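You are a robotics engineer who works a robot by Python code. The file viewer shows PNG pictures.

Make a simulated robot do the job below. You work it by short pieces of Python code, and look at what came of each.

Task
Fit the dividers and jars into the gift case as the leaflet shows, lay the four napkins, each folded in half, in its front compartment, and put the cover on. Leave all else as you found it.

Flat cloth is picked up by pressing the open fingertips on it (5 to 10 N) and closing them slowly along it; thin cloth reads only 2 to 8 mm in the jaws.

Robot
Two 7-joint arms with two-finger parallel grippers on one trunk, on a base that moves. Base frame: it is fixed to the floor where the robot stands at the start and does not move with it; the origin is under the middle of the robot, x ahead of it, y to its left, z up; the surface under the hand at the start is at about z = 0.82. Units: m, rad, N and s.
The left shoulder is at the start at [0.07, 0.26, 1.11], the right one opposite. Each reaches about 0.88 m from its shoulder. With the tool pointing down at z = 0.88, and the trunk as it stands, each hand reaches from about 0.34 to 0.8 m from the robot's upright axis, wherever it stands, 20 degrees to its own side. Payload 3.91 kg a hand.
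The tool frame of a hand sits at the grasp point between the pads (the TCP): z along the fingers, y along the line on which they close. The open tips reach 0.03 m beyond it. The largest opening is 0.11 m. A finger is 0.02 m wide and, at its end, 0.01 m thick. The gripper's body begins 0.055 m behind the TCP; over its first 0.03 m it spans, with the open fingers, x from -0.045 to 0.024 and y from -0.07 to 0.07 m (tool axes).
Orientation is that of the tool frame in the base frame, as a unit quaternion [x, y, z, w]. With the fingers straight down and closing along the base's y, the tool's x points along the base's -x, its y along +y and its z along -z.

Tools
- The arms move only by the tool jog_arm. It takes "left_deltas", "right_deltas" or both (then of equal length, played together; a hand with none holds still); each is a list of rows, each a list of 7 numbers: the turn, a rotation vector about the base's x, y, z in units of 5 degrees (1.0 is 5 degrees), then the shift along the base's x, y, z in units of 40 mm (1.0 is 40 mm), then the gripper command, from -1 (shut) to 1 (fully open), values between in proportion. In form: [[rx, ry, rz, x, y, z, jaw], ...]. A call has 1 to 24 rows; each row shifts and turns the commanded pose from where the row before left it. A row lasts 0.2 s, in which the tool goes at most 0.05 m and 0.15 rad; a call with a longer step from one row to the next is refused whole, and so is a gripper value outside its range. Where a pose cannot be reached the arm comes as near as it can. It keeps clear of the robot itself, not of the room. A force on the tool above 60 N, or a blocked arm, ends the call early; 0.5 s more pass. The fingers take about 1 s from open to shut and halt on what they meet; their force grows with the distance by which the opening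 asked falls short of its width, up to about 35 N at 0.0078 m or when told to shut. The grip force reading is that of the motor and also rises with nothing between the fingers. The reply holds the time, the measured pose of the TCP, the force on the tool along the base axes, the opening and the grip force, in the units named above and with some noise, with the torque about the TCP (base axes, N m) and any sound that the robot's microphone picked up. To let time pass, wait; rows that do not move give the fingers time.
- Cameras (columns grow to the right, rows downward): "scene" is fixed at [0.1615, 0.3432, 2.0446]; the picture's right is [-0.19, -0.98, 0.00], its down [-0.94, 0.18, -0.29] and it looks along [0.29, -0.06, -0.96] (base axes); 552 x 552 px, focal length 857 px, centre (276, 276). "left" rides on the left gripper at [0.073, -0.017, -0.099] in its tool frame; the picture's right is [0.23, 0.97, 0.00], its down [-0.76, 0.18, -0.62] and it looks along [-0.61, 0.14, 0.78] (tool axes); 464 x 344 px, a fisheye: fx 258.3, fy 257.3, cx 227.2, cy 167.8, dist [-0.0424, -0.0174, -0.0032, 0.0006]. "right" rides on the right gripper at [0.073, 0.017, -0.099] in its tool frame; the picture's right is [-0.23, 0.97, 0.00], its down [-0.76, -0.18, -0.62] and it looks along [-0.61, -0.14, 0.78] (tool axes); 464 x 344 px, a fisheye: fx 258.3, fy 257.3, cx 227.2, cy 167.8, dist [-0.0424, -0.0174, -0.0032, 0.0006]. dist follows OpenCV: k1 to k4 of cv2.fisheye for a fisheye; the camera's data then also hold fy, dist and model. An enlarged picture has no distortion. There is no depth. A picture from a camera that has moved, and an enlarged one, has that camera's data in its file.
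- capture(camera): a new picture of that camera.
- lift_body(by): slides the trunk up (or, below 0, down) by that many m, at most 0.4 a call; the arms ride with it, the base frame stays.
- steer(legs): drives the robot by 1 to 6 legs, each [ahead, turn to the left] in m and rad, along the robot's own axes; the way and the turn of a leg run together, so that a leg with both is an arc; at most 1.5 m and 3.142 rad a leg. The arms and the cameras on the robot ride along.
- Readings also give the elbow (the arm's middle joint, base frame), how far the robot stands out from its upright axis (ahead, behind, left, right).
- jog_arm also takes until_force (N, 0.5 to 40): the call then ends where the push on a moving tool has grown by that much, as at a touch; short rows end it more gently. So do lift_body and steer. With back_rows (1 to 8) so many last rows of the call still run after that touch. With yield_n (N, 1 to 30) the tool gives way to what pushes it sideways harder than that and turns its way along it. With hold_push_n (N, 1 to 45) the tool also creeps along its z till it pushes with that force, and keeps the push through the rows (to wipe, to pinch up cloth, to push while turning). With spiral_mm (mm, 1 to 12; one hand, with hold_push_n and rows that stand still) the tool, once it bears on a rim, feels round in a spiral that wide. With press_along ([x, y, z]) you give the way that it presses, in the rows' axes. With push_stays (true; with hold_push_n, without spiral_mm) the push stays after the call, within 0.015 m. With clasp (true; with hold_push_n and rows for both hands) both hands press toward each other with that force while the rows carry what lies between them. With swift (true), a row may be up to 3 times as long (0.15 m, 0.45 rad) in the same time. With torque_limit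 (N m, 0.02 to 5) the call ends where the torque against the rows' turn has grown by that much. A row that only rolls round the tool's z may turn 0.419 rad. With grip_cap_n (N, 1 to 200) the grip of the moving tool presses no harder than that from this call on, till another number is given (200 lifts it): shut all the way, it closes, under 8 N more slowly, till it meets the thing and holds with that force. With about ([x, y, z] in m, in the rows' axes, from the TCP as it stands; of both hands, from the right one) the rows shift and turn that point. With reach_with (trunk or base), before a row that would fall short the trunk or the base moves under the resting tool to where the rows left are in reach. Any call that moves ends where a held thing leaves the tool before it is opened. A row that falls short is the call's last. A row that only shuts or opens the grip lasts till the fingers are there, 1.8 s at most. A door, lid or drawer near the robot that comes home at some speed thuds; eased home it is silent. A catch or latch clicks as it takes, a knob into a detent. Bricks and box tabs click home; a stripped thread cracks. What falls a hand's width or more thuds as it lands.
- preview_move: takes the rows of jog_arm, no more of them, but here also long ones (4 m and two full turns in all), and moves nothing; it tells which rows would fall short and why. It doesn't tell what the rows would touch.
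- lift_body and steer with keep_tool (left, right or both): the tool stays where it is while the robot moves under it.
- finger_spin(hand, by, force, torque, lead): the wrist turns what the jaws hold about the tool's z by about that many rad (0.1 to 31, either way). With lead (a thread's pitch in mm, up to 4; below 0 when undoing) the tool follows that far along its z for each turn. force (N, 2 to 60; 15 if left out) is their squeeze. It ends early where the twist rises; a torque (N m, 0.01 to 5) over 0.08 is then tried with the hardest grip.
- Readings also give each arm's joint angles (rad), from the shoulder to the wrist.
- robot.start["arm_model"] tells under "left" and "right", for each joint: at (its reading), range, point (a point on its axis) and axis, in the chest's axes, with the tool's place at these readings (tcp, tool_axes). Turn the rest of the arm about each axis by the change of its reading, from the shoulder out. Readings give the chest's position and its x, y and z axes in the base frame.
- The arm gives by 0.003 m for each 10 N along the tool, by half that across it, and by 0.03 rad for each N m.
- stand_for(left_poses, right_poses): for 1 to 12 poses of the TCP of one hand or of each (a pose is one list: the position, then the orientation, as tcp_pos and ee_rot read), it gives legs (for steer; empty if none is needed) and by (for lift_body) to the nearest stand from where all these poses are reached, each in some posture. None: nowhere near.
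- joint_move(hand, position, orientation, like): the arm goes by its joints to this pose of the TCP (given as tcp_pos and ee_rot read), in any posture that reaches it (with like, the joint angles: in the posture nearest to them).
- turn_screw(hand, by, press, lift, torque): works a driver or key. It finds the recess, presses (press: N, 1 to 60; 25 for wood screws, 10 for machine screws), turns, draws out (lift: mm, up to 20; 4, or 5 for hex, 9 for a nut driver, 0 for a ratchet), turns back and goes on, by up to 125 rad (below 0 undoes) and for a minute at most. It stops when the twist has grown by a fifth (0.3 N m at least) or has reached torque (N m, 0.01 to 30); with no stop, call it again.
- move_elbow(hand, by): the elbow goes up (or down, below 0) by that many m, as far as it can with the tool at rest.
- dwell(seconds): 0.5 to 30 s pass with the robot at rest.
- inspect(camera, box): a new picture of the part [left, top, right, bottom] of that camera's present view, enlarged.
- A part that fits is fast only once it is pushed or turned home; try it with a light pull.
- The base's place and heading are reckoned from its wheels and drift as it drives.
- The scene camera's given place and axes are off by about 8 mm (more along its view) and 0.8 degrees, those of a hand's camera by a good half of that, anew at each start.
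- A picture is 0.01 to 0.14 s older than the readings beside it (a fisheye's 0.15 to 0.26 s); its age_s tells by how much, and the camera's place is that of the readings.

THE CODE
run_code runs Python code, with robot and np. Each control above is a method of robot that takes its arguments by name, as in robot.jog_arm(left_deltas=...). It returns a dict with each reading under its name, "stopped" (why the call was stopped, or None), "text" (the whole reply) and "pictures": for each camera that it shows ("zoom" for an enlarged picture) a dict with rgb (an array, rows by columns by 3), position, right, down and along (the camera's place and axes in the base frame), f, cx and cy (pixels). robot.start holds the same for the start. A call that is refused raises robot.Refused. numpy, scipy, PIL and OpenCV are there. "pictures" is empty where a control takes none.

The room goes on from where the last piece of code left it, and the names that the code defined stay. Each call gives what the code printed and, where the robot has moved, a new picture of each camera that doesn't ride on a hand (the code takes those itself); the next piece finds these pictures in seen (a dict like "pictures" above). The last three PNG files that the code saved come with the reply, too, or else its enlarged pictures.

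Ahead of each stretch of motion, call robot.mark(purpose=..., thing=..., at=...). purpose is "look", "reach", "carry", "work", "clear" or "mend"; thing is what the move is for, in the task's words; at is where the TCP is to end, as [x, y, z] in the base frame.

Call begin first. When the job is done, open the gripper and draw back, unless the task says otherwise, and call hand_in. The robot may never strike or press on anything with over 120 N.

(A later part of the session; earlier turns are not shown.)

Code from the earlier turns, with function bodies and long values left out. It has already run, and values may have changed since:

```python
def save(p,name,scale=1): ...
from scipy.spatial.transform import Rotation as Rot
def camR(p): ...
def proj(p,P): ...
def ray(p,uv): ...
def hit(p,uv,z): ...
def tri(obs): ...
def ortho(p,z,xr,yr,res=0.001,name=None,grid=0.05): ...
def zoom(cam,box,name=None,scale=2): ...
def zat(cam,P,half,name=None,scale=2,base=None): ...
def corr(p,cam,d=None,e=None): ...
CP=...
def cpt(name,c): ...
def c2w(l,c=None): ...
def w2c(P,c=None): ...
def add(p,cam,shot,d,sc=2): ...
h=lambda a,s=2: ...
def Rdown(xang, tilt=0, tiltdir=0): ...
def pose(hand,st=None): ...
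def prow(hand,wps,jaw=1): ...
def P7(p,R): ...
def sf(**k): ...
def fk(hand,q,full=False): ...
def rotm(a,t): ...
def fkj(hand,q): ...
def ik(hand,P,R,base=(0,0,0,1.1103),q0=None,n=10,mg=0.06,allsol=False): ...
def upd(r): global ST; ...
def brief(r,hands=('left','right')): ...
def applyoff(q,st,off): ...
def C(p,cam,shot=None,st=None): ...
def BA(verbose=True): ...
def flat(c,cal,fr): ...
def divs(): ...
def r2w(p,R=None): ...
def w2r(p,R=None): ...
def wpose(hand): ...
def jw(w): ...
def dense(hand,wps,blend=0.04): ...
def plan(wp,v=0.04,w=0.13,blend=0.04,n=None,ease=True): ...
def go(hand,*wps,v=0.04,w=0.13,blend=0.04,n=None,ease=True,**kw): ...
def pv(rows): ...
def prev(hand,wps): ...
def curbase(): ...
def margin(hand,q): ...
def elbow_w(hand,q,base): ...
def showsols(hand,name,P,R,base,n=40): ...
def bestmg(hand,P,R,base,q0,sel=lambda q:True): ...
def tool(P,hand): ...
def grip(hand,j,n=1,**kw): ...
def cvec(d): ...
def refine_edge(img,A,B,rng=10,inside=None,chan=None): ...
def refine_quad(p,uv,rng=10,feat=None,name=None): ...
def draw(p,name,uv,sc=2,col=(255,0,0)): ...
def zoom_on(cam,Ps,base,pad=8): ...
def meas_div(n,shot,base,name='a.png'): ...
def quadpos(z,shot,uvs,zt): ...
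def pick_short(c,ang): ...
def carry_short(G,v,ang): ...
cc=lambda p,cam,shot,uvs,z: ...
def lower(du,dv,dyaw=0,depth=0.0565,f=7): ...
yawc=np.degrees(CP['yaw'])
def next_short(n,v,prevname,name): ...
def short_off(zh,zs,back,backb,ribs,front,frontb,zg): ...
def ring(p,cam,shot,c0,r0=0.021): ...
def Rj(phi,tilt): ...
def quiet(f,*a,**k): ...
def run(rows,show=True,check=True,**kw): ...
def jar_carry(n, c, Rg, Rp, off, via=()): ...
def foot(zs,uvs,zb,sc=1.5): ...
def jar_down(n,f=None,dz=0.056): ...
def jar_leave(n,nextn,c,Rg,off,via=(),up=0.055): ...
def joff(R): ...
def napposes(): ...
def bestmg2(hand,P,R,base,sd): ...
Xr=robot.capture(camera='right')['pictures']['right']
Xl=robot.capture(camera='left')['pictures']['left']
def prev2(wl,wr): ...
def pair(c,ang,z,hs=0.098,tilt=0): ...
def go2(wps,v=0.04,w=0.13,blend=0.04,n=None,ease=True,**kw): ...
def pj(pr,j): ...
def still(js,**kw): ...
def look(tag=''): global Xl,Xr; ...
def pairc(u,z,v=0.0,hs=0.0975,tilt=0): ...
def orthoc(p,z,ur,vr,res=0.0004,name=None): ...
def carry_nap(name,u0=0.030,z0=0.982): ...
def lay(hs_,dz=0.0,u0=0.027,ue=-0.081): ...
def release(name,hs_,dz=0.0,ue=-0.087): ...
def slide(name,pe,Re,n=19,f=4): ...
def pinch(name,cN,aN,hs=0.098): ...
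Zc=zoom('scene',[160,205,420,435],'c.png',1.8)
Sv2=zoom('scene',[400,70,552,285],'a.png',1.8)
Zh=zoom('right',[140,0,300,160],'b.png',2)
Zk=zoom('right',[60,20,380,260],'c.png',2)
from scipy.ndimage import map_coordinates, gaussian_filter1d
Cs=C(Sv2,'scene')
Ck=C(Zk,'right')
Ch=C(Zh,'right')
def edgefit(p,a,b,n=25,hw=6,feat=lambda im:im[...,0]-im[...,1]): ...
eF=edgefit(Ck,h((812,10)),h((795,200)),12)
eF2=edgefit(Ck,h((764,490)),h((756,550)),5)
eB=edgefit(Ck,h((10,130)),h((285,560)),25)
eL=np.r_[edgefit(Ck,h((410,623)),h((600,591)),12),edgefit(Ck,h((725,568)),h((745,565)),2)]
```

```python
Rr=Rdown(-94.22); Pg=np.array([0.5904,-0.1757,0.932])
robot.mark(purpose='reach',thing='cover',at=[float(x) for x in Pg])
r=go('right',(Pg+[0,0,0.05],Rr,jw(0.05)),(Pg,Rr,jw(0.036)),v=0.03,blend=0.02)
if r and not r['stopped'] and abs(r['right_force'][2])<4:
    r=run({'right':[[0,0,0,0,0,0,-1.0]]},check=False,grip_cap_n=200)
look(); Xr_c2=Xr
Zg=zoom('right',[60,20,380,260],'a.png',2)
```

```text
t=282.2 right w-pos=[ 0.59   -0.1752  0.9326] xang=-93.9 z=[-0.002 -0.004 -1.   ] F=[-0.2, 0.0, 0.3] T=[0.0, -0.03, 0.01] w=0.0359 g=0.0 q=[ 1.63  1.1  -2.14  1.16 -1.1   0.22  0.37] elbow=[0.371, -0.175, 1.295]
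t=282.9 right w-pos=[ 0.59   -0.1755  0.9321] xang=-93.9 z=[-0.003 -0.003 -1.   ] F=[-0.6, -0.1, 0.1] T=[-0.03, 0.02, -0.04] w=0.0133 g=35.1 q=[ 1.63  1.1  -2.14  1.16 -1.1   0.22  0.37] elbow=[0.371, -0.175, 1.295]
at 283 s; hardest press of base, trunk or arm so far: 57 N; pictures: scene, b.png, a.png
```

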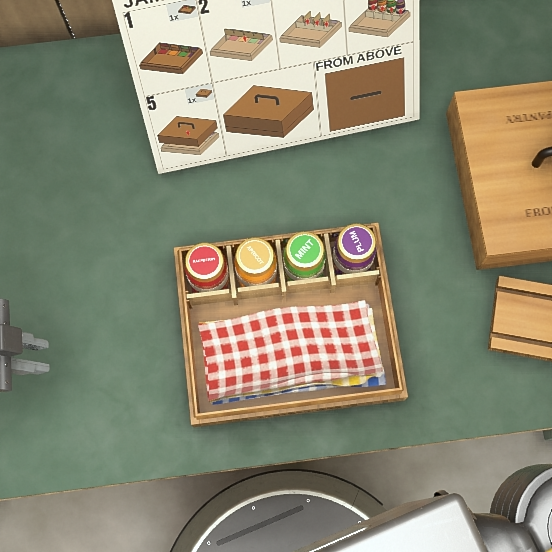

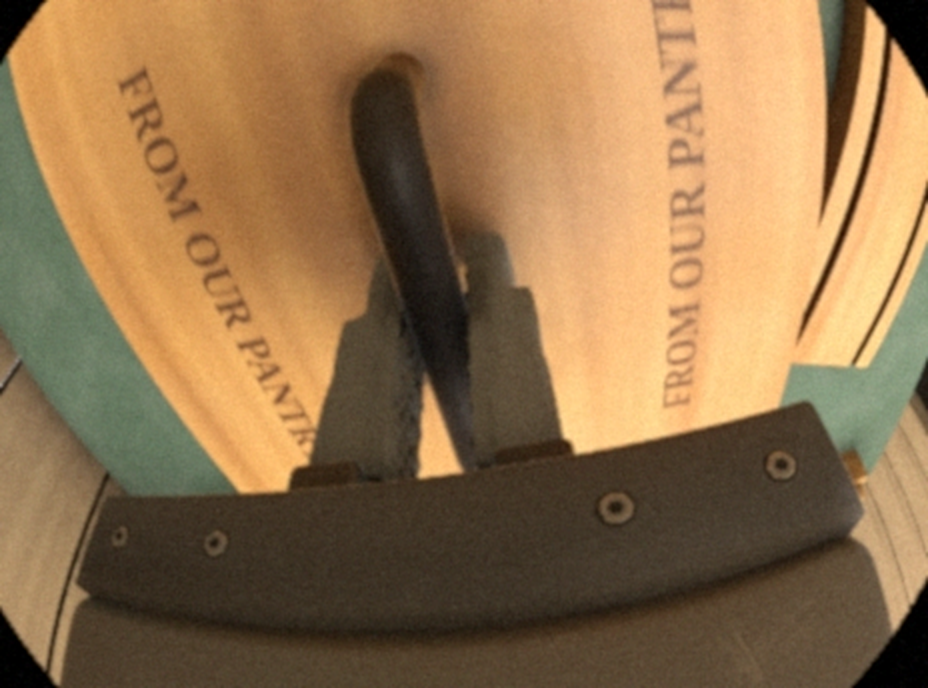

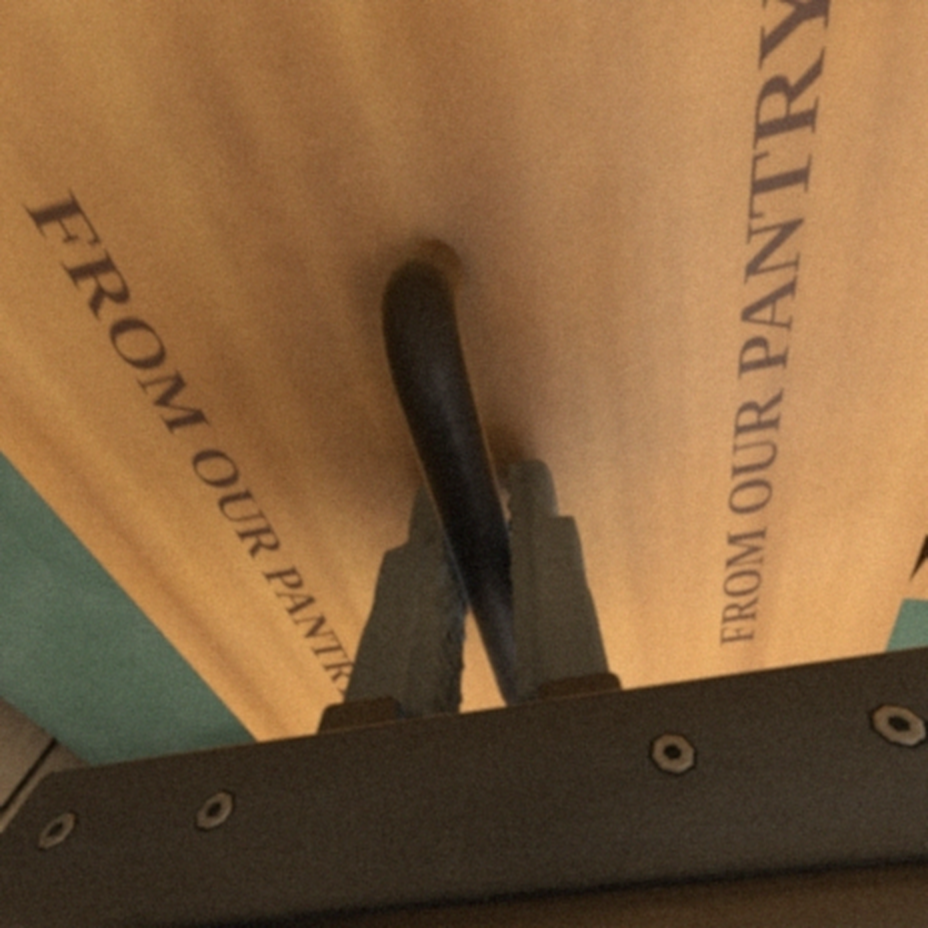

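```python
print(hit(C(seen['scene'],'scene'),(420,120),0.821),hit(C(seen['scene'],'scene'),(159,172),0.821))
Pg0,Rg0=wpose('right'); Fg0=np.array(r['right_force']); Tg0=np.array(r['right_wrist_torque'])
Rc=Rot.from_euler('z',yawc+4.22,degrees=True)*Rg0
Pc=np.array([CP['cx'],CP['cy'],1.05])+np.r_[(Pg0-Pg)[:2],0]
rows=plan({'right':[(Pg0+[0,0,0.06],Rg0,-1),(np.array([0.575,-0.14,1.058]),Rg0,-1),(np.array([0.47,0.15,1.058]),Rc,-1),(Pc,Rc,-1)]},v=0.03,blend=0.04)
robot.mark(purpose='carry',thing='cover',at=[float(Pc[0]),float(Pc[1]),0.967])
r=run(rows)
look(); Xl_c3,Xr_c3=Xl,Xr
Zc3=zoom('scene',[150,170,450,440],'c.png',1.8)
```

```text
[0.72880838 0.01122502 0.821     ] [0.72267022 0.43224859 0.821     ]
t=287.6 right w-pos=[0.4413 0.2846 1.0503] xang=-94.1 z=[-0.    -0.006 -1.   ] F=[-0.1, -0.1, -4.7] T=[0.02, -0.02, 0.01] w=0.0133 g=35.0 q=[ 1.88  0.38 -1.94  2.19 -1.21  0.09  2.04] elbow=[0.482, 0.06, 1.398]
at 288 s; hardest press of base, trunk or arm so far: 57 N; pictures: scene, a.png, b.png, c.png
```

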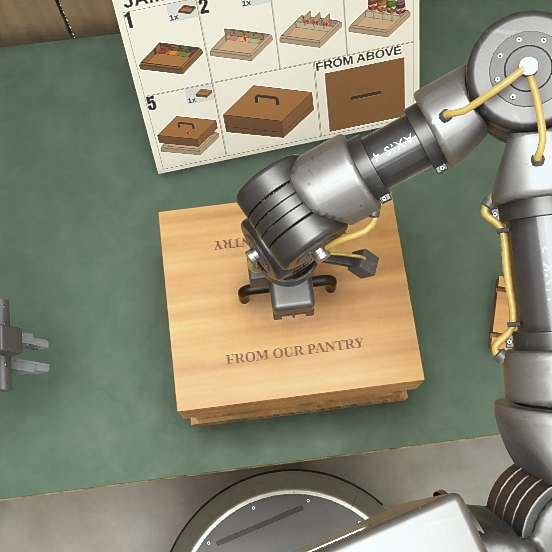

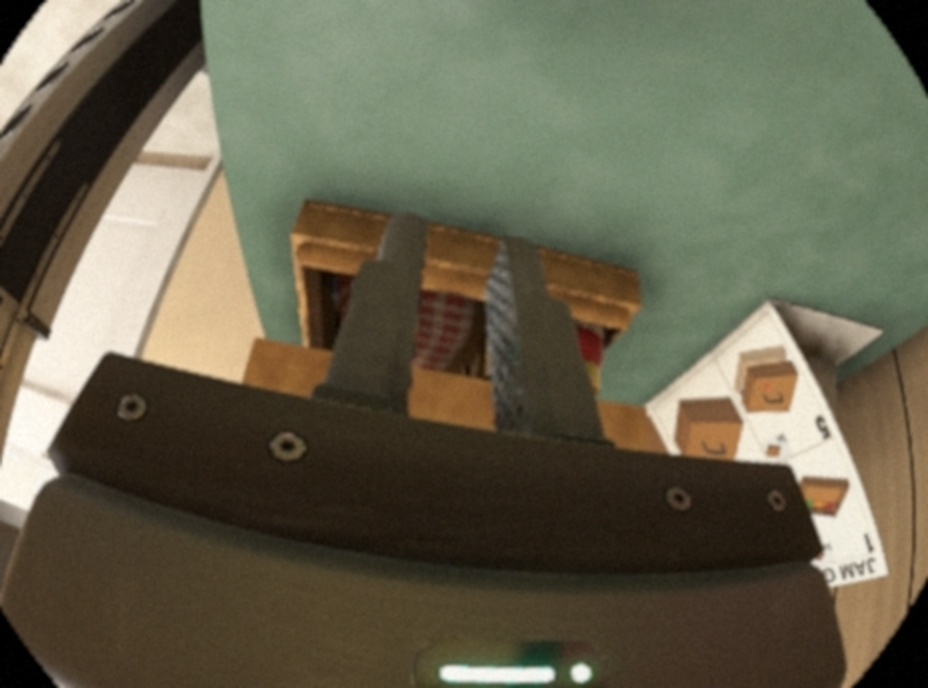

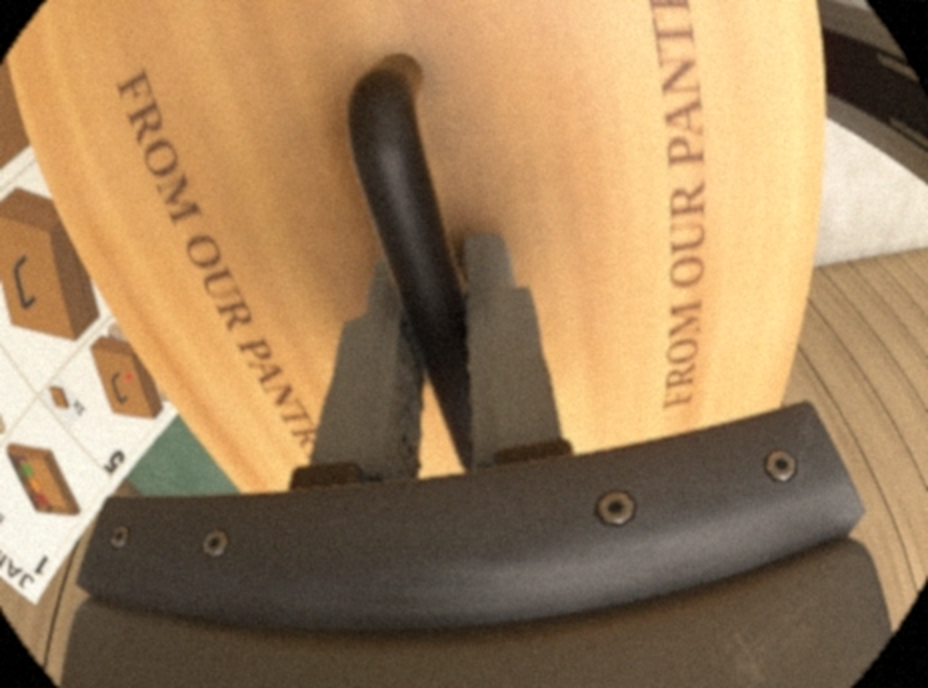

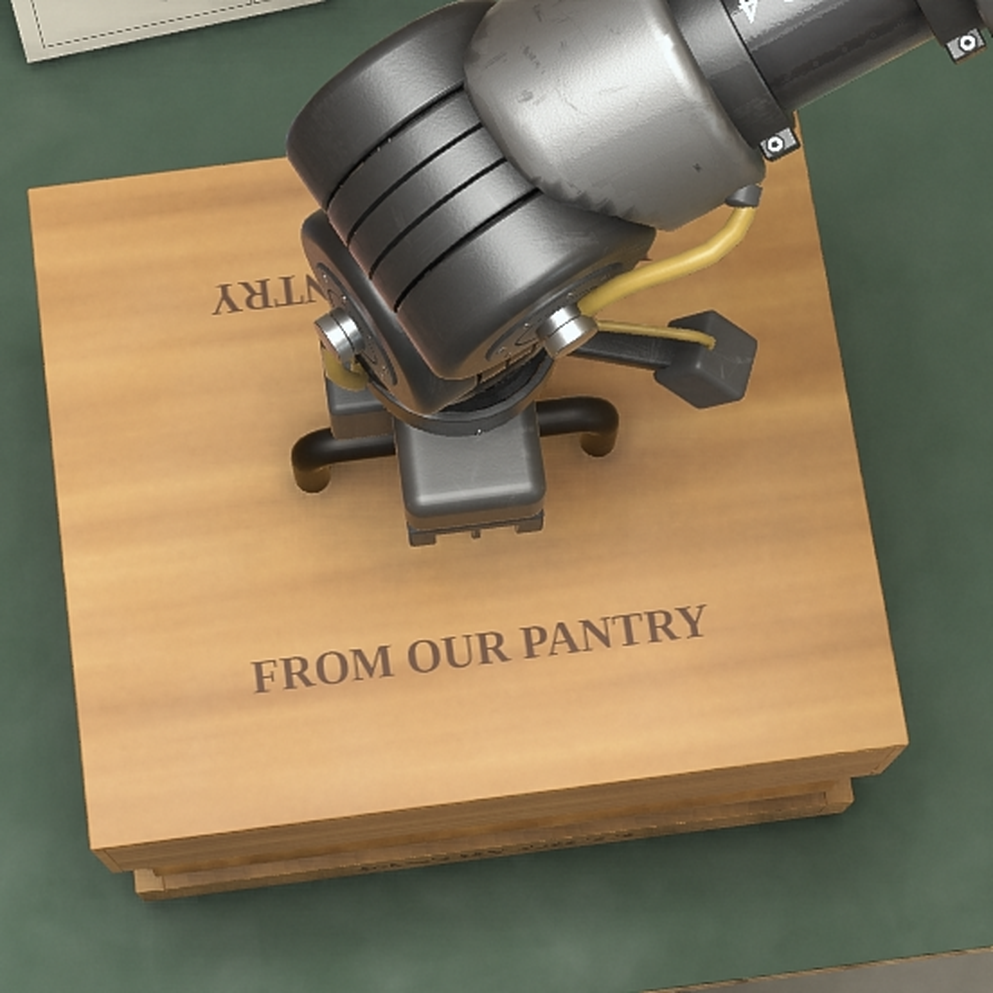

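```python
Cc=C(Zc3,'scene'); zt=0.892+0.1182-0.001
for nm,uv,z in (('BL top',(29,189),zt),('FL top',(91,850),zt),('FR top',(908,742),zt),('FL bot',(108,871),zt-0.071),('FR bot',(881,772),zt-0.071),('case FL bottom',(141,899),0.821),('case FR bottom',(843,811),0.821)):
    print(nm,w2c(hit(Cc,h(uv,1.8),z)).round(4))
C0=C(Zc,'scene')
for nm,uv in (('BL',(53,220)),('BR',(834,125)),('FL',(119,878)),('FR',(945,770))): print('case shoulder',nm,w2c(hit(C0,h(uv,1.8),0.8564)).round(4))
Zf=zoom('left',[110,85,200,195],'a.png',2); Zb=zoom('left',[265,120,355,230],'b.png',2)
def mark_(p,cam,name,Ps,sc=2):
    draw(p,name,proj(C(p,cam),np.array(Ps)),sc)
Dd,Ww=CP['D']+CP['t'],CP['W']+CP['t']
def cw(u,v,z):
    P=c2w((u,v,0)); return np.array([P[0],P[1],z])
pts=[cw(su*Dd,Ww,z) for su in (-1,1) for z in (0.8237,0.8564,zt-0.071)]
mark_(Zf,'left','a.png',pts); mark_(Zb,'left','b.png',pts); print(Dd,Ww)
```

```text
BL top [0.1298 0.1538 0.1801]
FL top [-0.1323  0.1537  0.1801]
FR top [-0.1309 -0.152   0.1801]
FL bot [-0.1312  0.1554  0.1091]
FR bot [-0.1311 -0.1524  0.1091]
case FL bottom [-0.1292  0.1543 -0.0081]
case FR bottom [-0.13   -0.1532 -0.0081]
case shoulder BL [0.1312 0.1529 0.0273]
case shoulder BR [ 0.1309 -0.1529  0.0273]
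case shoulder FL [-0.124   0.1522  0.0273]
case shoulder FR [-0.1232 -0.1534  0.0273]
0.13100317382364726 0.15296486883021634
at 288 s; hardest press of base, trunk or arm so far: 57 N; pictures: a.png, b.png
```

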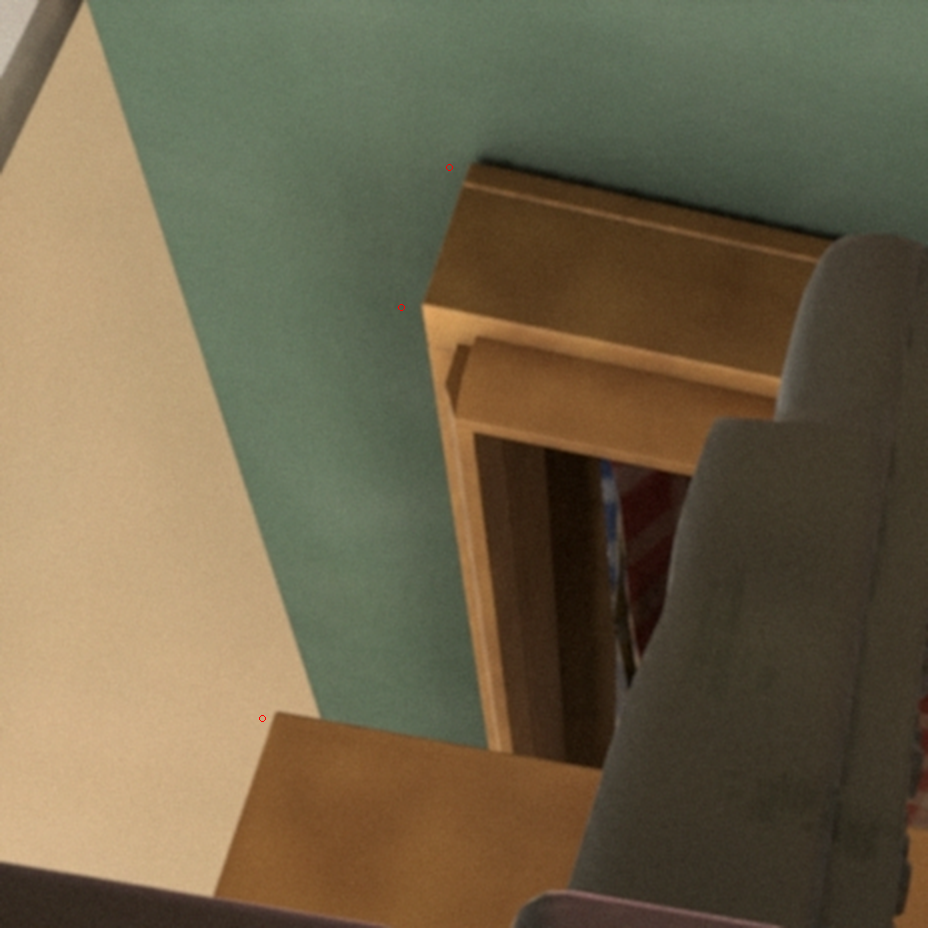

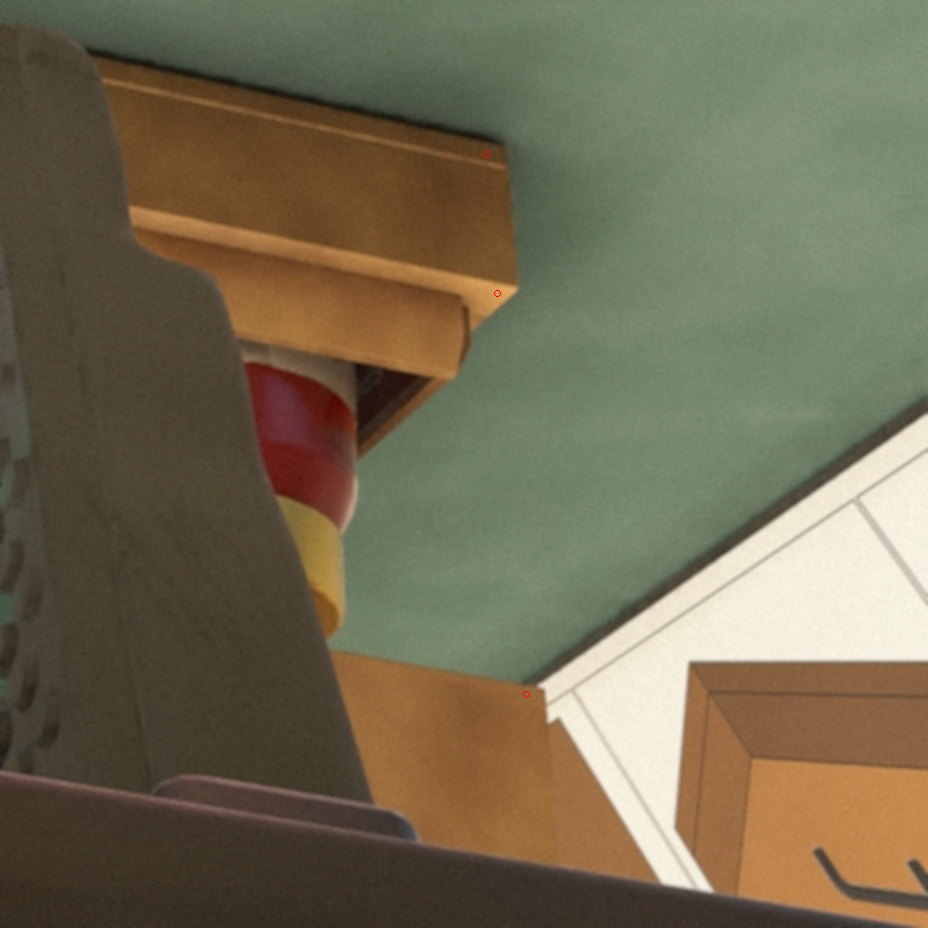

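```python
P1,R1=wpose('right')
Pt=P1+cvec((0.0008,-0.001,0))[:3]; Rt=Rot.from_euler('z',-0.2,degrees=True)*Rc
print(Pt, (Rt*R1.inv()).as_rotvec())
robot.mark(purpose='carry',thing='cover',at=[float(Pt[0]),float(Pt[1]),0.967])
r=go('right',(np.r_[Pt[:2],1.03],Rt,-1),(np.r_[Pt[:2],0.993],Rt,-1),v=0.02,blend=0.01)
if r and not r['stopped'] and r['right_force'][2]<-3:
    r=go('right',(np.r_[Pt[:2],0.962],Rt,-1),v=0.004,ease=False,until_force=8)
    print(r['stopped'])
Zf=zoom('left',[110,85,200,195],'a.png',2); Zb=zoom('left',[265,120,355,230],'b.png',2)
Zc4=zoom('scene',[150,170,450,440],'c.png',1.8)
```

```text
[0.44204166 0.28353588 1.0503    ] [0.00291648 0.00274636 0.00356642]
t=289.1 right w-pos=[0.4416 0.2834 0.9926] xang=-93.6 z=[-0.    -0.006 -1.   ] F=[-0.1, -0.1, -4.3] T=[0.02, -0.01, 0.01] w=0.0133 g=35.3 q=[ 1.75  0.37 -2.    2.14 -1.18 -0.04  1.98] elbow=[0.493, 0.066, 1.35]
["stopped in row 8 (right hand): the force on the tool changed by as much as was asked; the commanded pose now lies on the row's line, as far along as the tool got"]
t=291.4 right w-pos=[0.4426 0.2832 0.9682] xang=-93.7 z=[-0.007  0.004 -1.   ] F=[0.2, -0.2, -4.1] T=[0.04, 0.01, 0.01] w=0.0133 g=35.1 q=[ 1.7   0.37 -2.03  2.1  -1.14 -0.09  1.94] elbow=[0.495, 0.067, 1.333]
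stopped in row 8 (right hand): the force on the tool changed by as much as was asked; the commanded pose now lies on the row's line, as far along as the tool got
at 291 s; hardest press of base, trunk or arm so far: 57 N; pictures: scene, a.png, b.png, c.png
```

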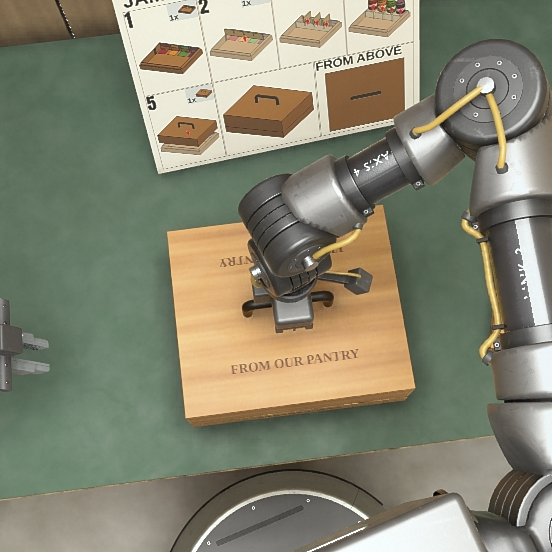

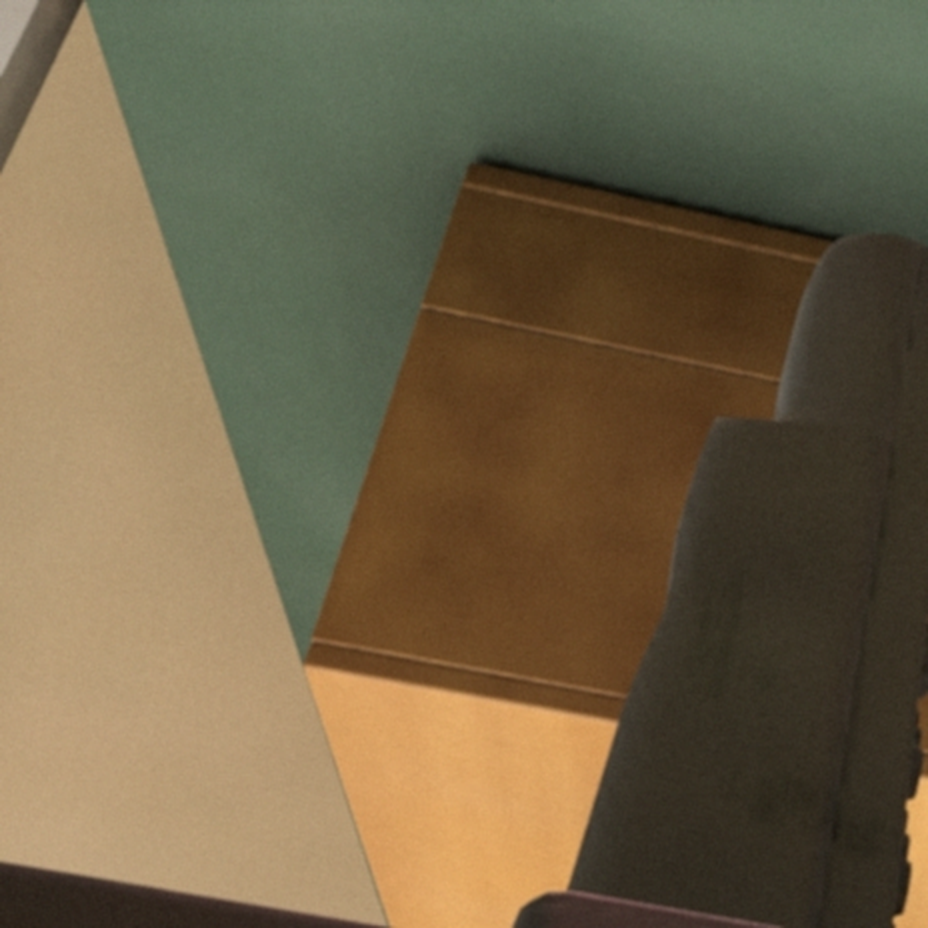

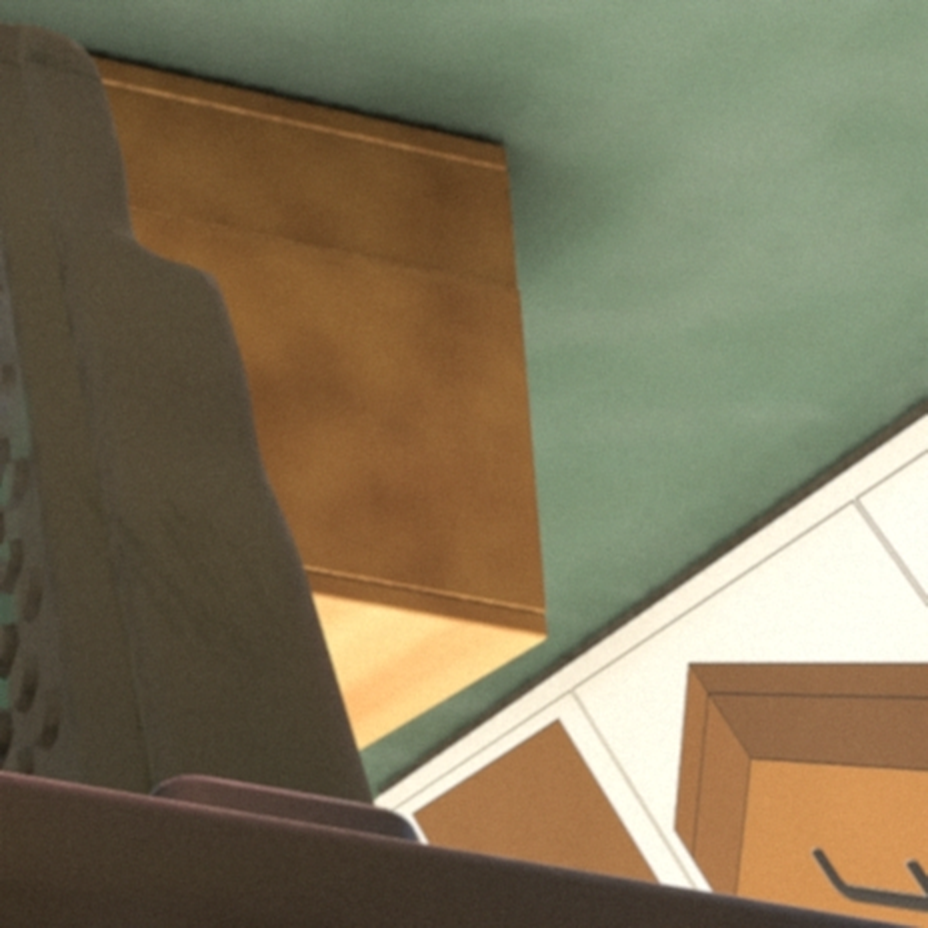

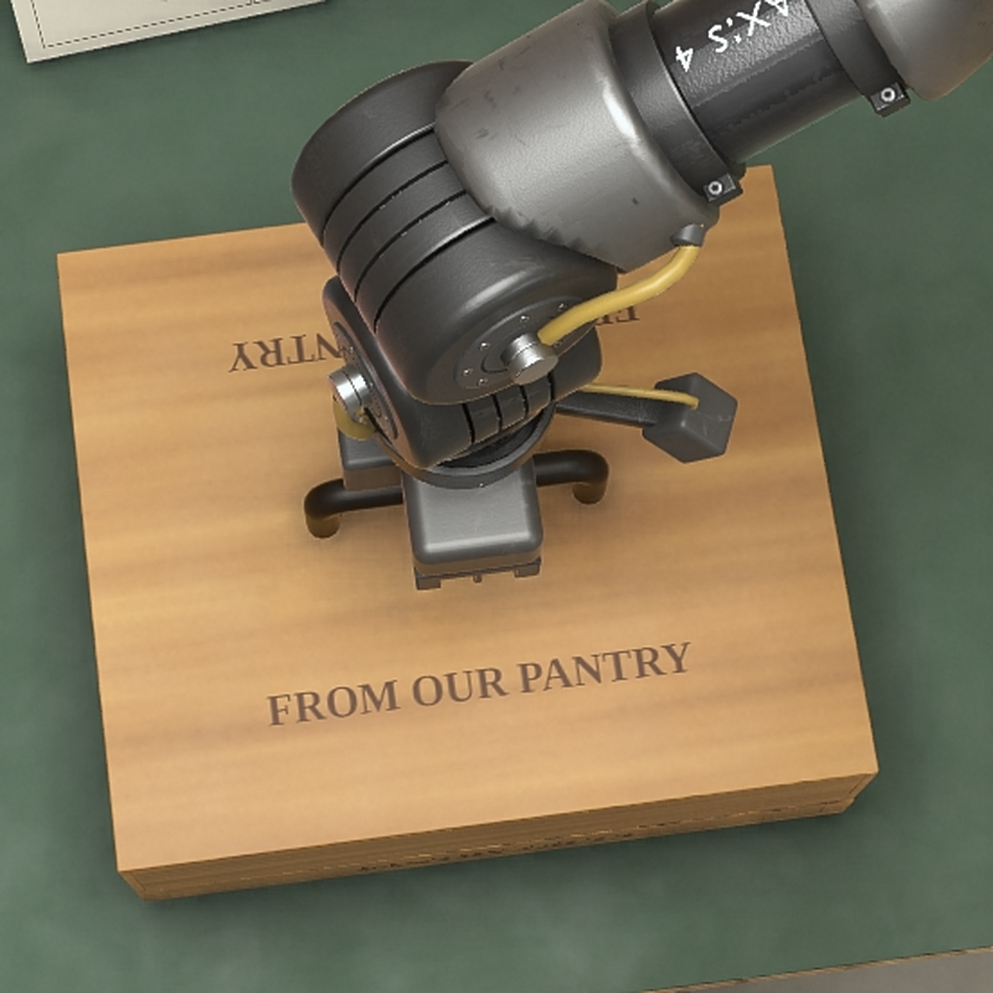

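```python
P2,R2=wpose('right')
robot.mark(purpose='work',thing='cover',at=[float(P2[0]),float(P2[1]),0.966])
r=run({'right':[[0,0,0,0,0,0,-1.0]]*6},check=False,hold_push_n=25)
print(r['text'])
Zf=zoom('left',[110,85,200,195],'a.png',2); Zb=zoom('left',[265,120,355,230],'b.png',2)
Zc5=zoom('scene',[330,365,425,425],'c.png',1.8)
```

```text
t=292.9 right w-pos=[0.4424 0.2833 0.9681] xang=-93.7 z=[-0.003  0.006 -1.   ] F=[-0.7, -3.5, 18.3] T=[0.03, -0.02, -0.03] w=0.0133 g=34.7 q=[ 1.7   0.37 -2.03  2.1  -1.15 -0.1   1.94] elbow=[0.495, 0.067, 1.331]
time: 292.9
left_tcp_pos: [0.4326, 0.6116, 1.0001]
left_ee_rot: [0.718, 0.662, -0.159, 0.146]
left_force: [-0.1, 0.1, -0.5]
left_mean force: [-0.06, 0.03, -0.45]
left_wrist_torque: [-0.05, -0.01, -0.02]
left_grip_width: 0.02
left_gripper_force: 0.1
left_joint angles: [1.637, 0.686, -1.892, 1.904, -0.937, 0.215, 0.967]
left_elbow: [0.288, 0.891, 1.31]
right_tcp_pos: [0.4444, 0.2751, 0.9681]
right_ee_rot: [-0.681, 0.732, 0.003, 0.001]
right_force: [-0.7, -3.5, 18.3]
right_mean force: [-0.12, -2.94, 16.24]
right_wrist_torque: [0.03, -0.02, -0.03]
right_grip_width: 0.0133
right_gripper_force: 34.7
right_joint angles: [1.698, 0.37, -2.03, 2.098, -1.147, -0.096, 1.937]
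right_elbow: [0.495, 0.067, 1.331]
right joints allow a turn about the tool's z of: [1.047, -4.887]
trunk travel left (down, up): [-0.809, 0.131]
robot x, y, heading: [0.0011, 0.355, 0.187]
stands out: [0.55, 0.28, 0.55, 0.44]
chest position: [-0.0, 0.3507, 1.2988]
chest axes: [[0.9826, 0.1858, 0.0014], [-0.1858, 0.9826, -0.0001], [-0.0014, -0.0001, 1.0]]
hardest press of base, trunk or arm so far: 57 N
stops so far: 2
at 293 s; hardest press of base, trunk or arm so far: 57 N; pictures: scene, a.png, b.png, c.png
```

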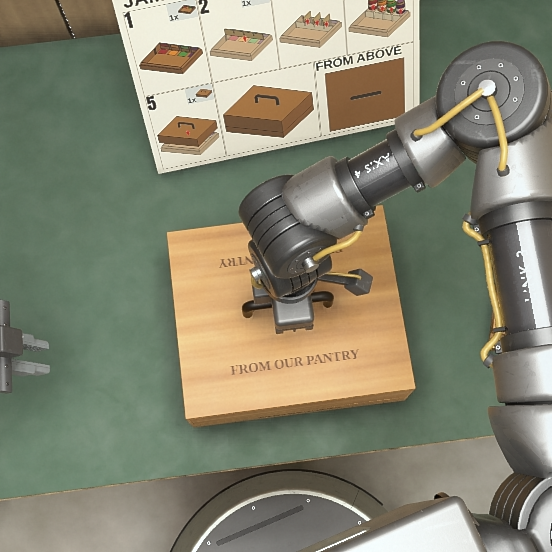

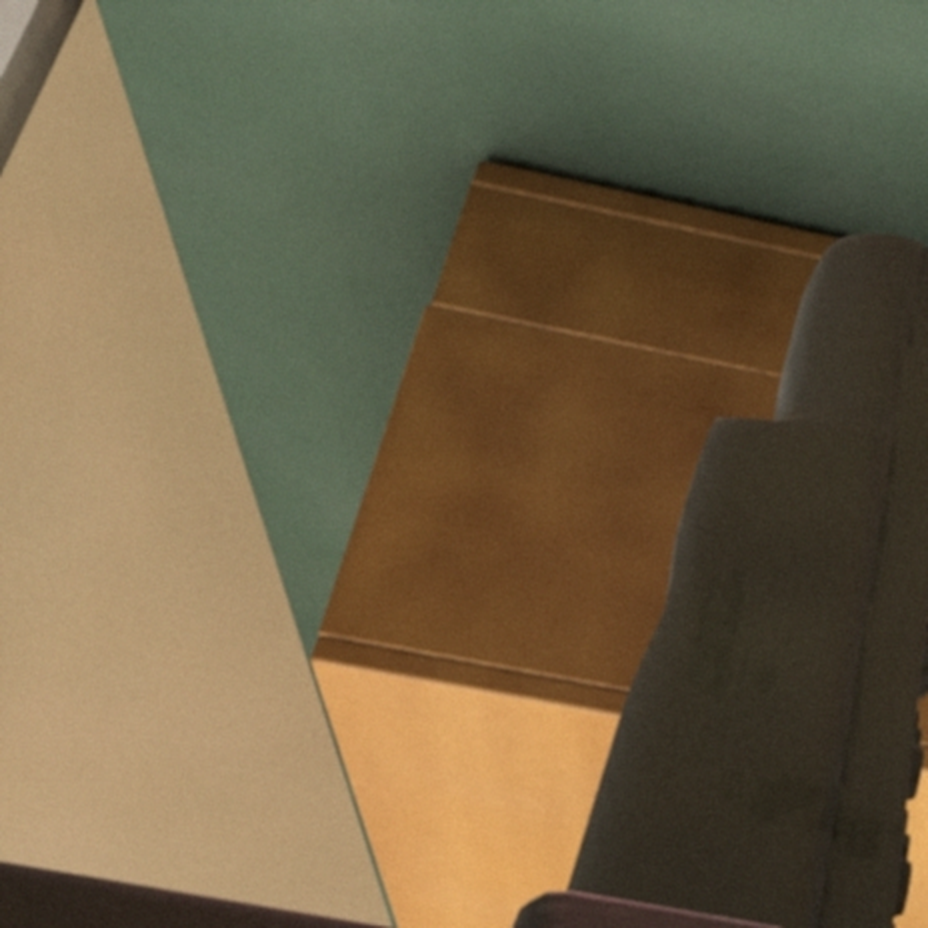

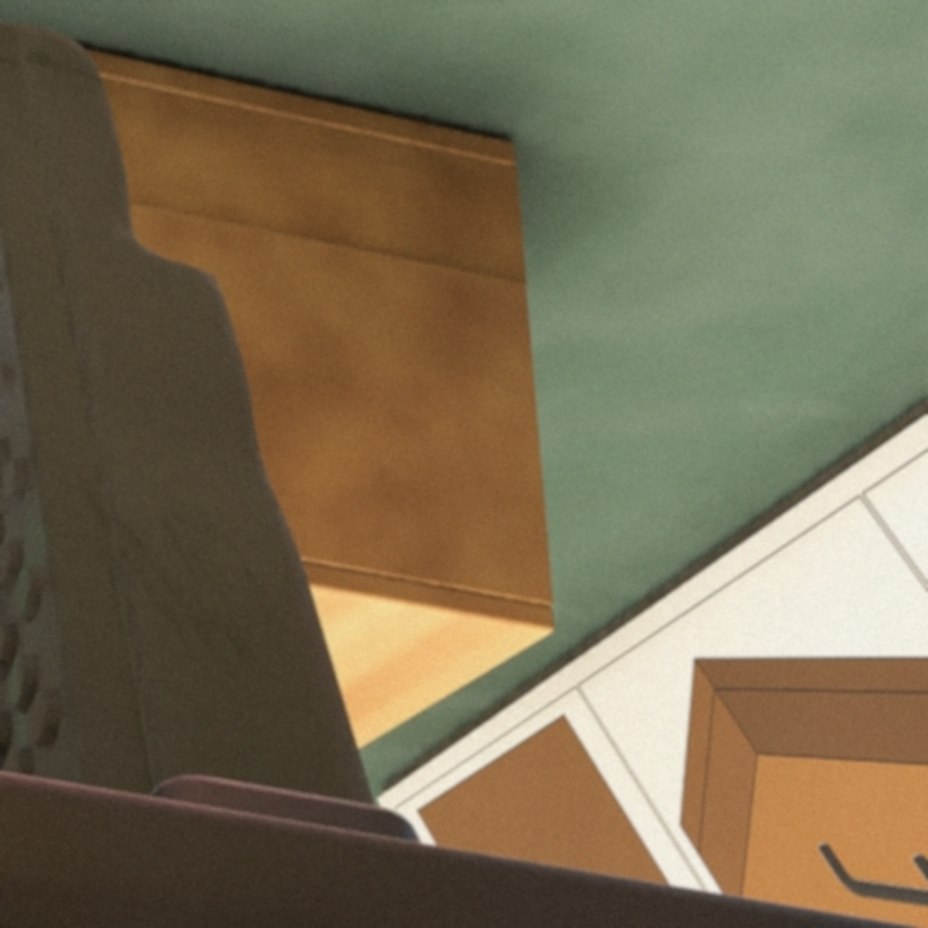

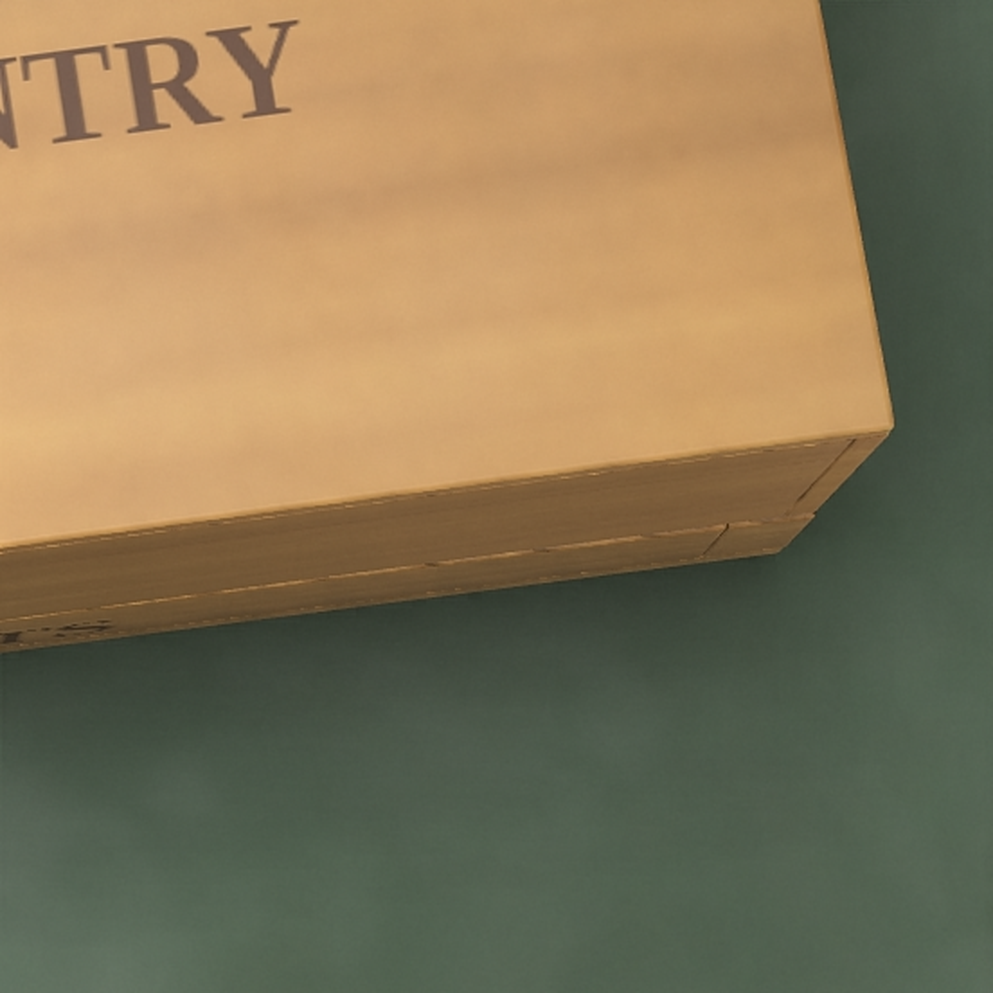

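```python
Pe=np.array([0.48,0.02,1.09])
robot.mark(purpose='clear',thing='cover',at=[float(x) for x in Pe])
r=run({'right':[[0,0,0,0,0,0,float(jw(0.04))]]},check=False)
P3,R3=wpose('right'); PL,RL=wpose('left')
rows=plan({'right':[(np.r_[P3[:2],1.05],R3,jw(0.07)),(Pe,Rr,1.0)],'left':[(PL+[0,0.015,0.025],RL,0.2),(PL+[0,0.04,0.06],RL,1.0)]},v=0.04,blend=0.03)
r=run(rows)
Ze=zoom('scene',[150,190,430,440],'a.png',1.8)
look(); save(Ze,'a.png',1.8)
save(robot.start['pictures']['scene'],'c.png',1)
```

```text
t=294.6 right w-pos=[0.443  0.2836 0.9684] xang=-93.9 z=[-0.011  0.006 -1.   ] F=[-0.1, -0.3, 0.4] T=[0.05, -0.01, 0.01] w=0.0405 g=0.1 q=[ 1.7   0.37 -2.03  2.1  -1.15 -0.09  1.94] elbow=[0.495, 0.066, 1.332]
t=297.3 right w-pos=[0.4793 0.0202 1.0806] xang=-94.2 z=[ 0.006 -0.003 -1.   ] F=[-0.1, 0.2, 0.5] T=[-0.01, -0.01, 0.01] w=0.1083 g=0.1 q=[ 2.16  1.1  -2.19  2.17 -1.36  0.16  1.27] elbow=[0.347, -0.181, 1.39]
t=297.3 left w-pos=[0.4298 0.6601 1.06  ] xang=85.8 z=[-0.032 -0.423 -0.906] F=[0.0, -0.3, -0.4] T=[0.0, 0.01, -0.02] w=0.1081 g=0.0 q=[ 1.76  0.78 -1.86  1.92 -1.04  0.36  0.93] elbow=[0.258, 0.9129, 1.345]
at 297 s; hardest press of base, trunk or arm so far: 57 N; pictures: scene, b.png, a.png, c.png
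```

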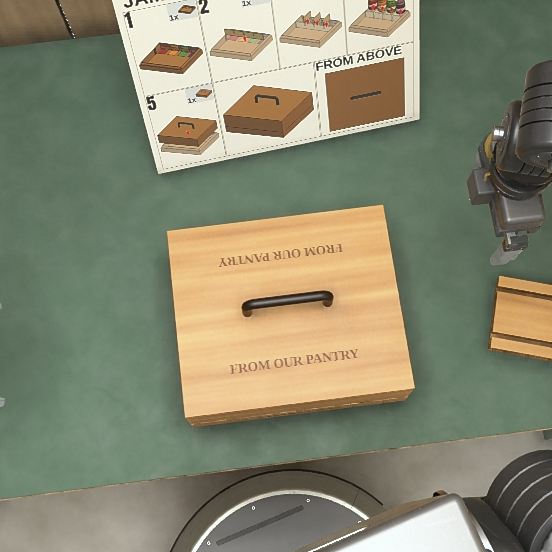

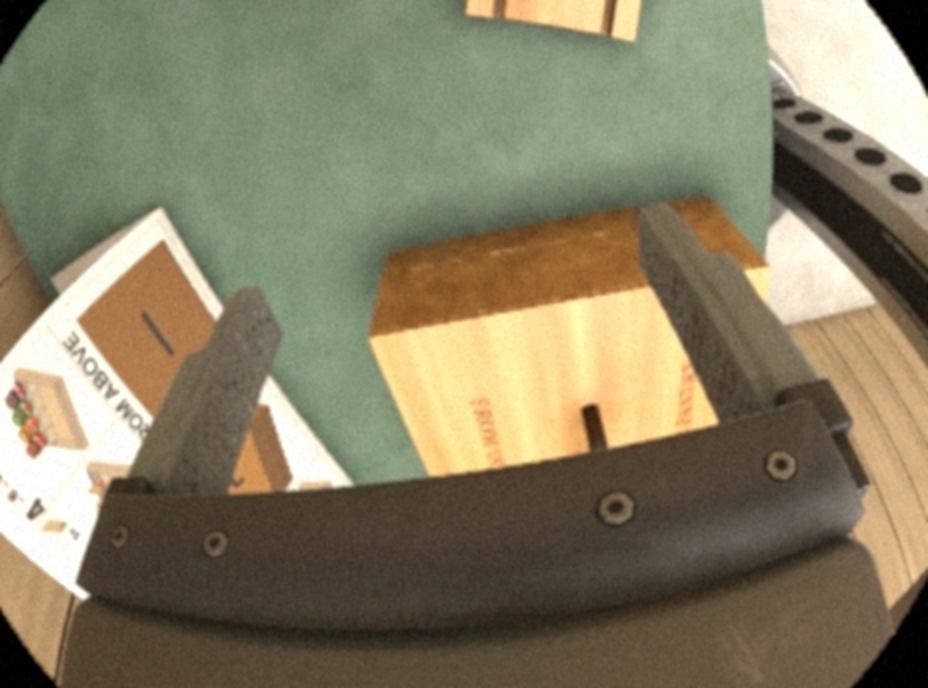

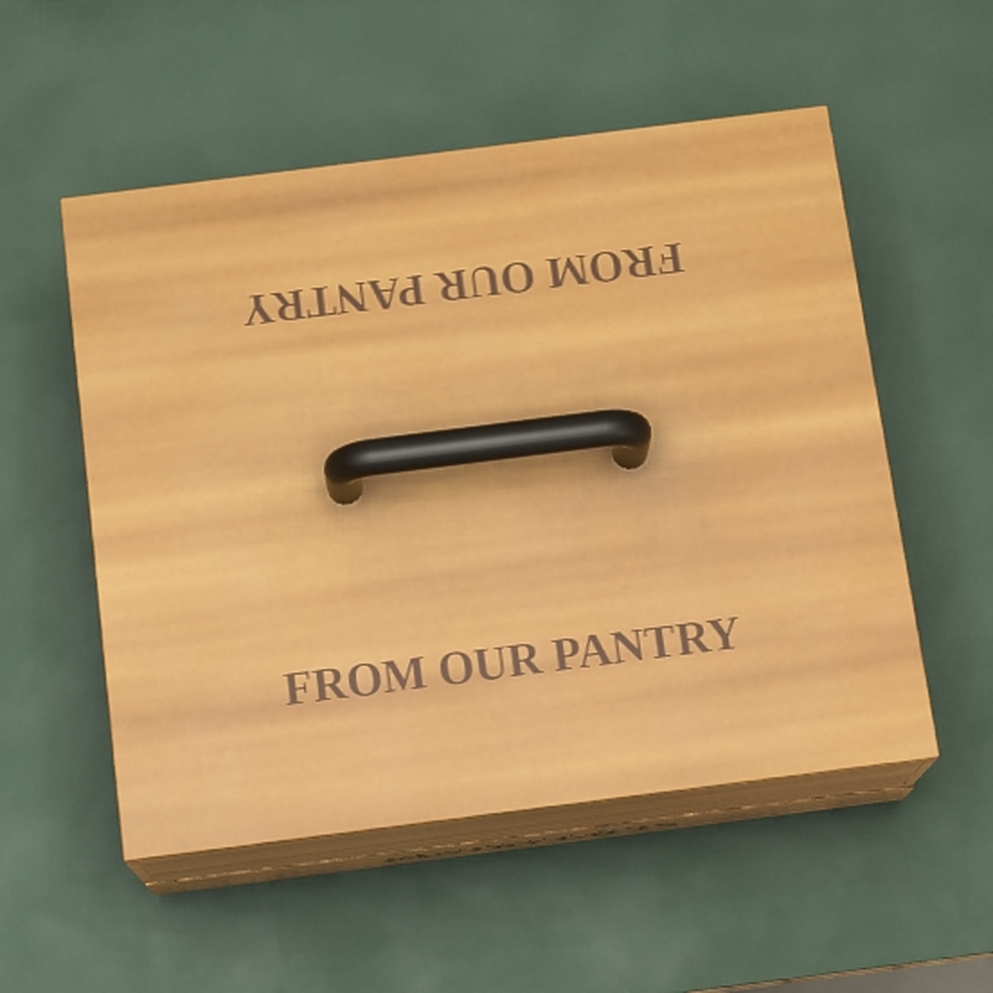

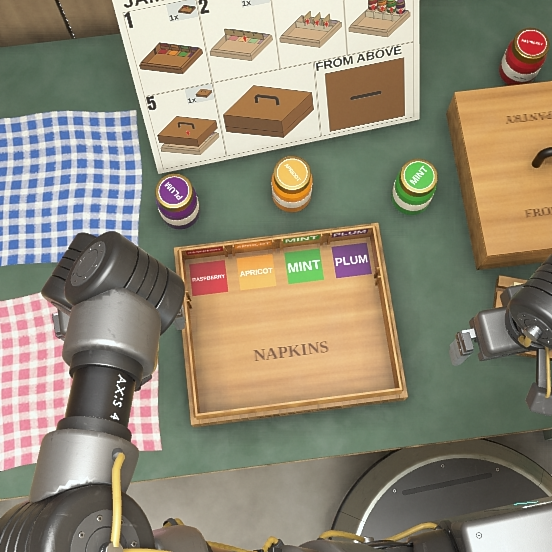

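```python
zoom('right',[175,85,395,185],'a.png',2); zoom('left',[130,70,340,200],'b.png',2)
Ce=C(Ze,'scene')
for nm,uv in (('BL',(61,199)),('BR',(827,106)),('FL',(125,861)),('FR',(939,755))): print(nm,w2c(hit(Ce,h(uv,1.8),0.9275)).round(4))
```

```text
BL [0.1321 0.1534 0.0984]
BR [ 0.1319 -0.1524  0.0984]
FL [-0.1297  0.1531  0.0984]
FR [-0.1289 -0.1524  0.0984]
at 297 s; hardest press of base, trunk or arm so far: 57 N; pictures: a.png, b.png
```

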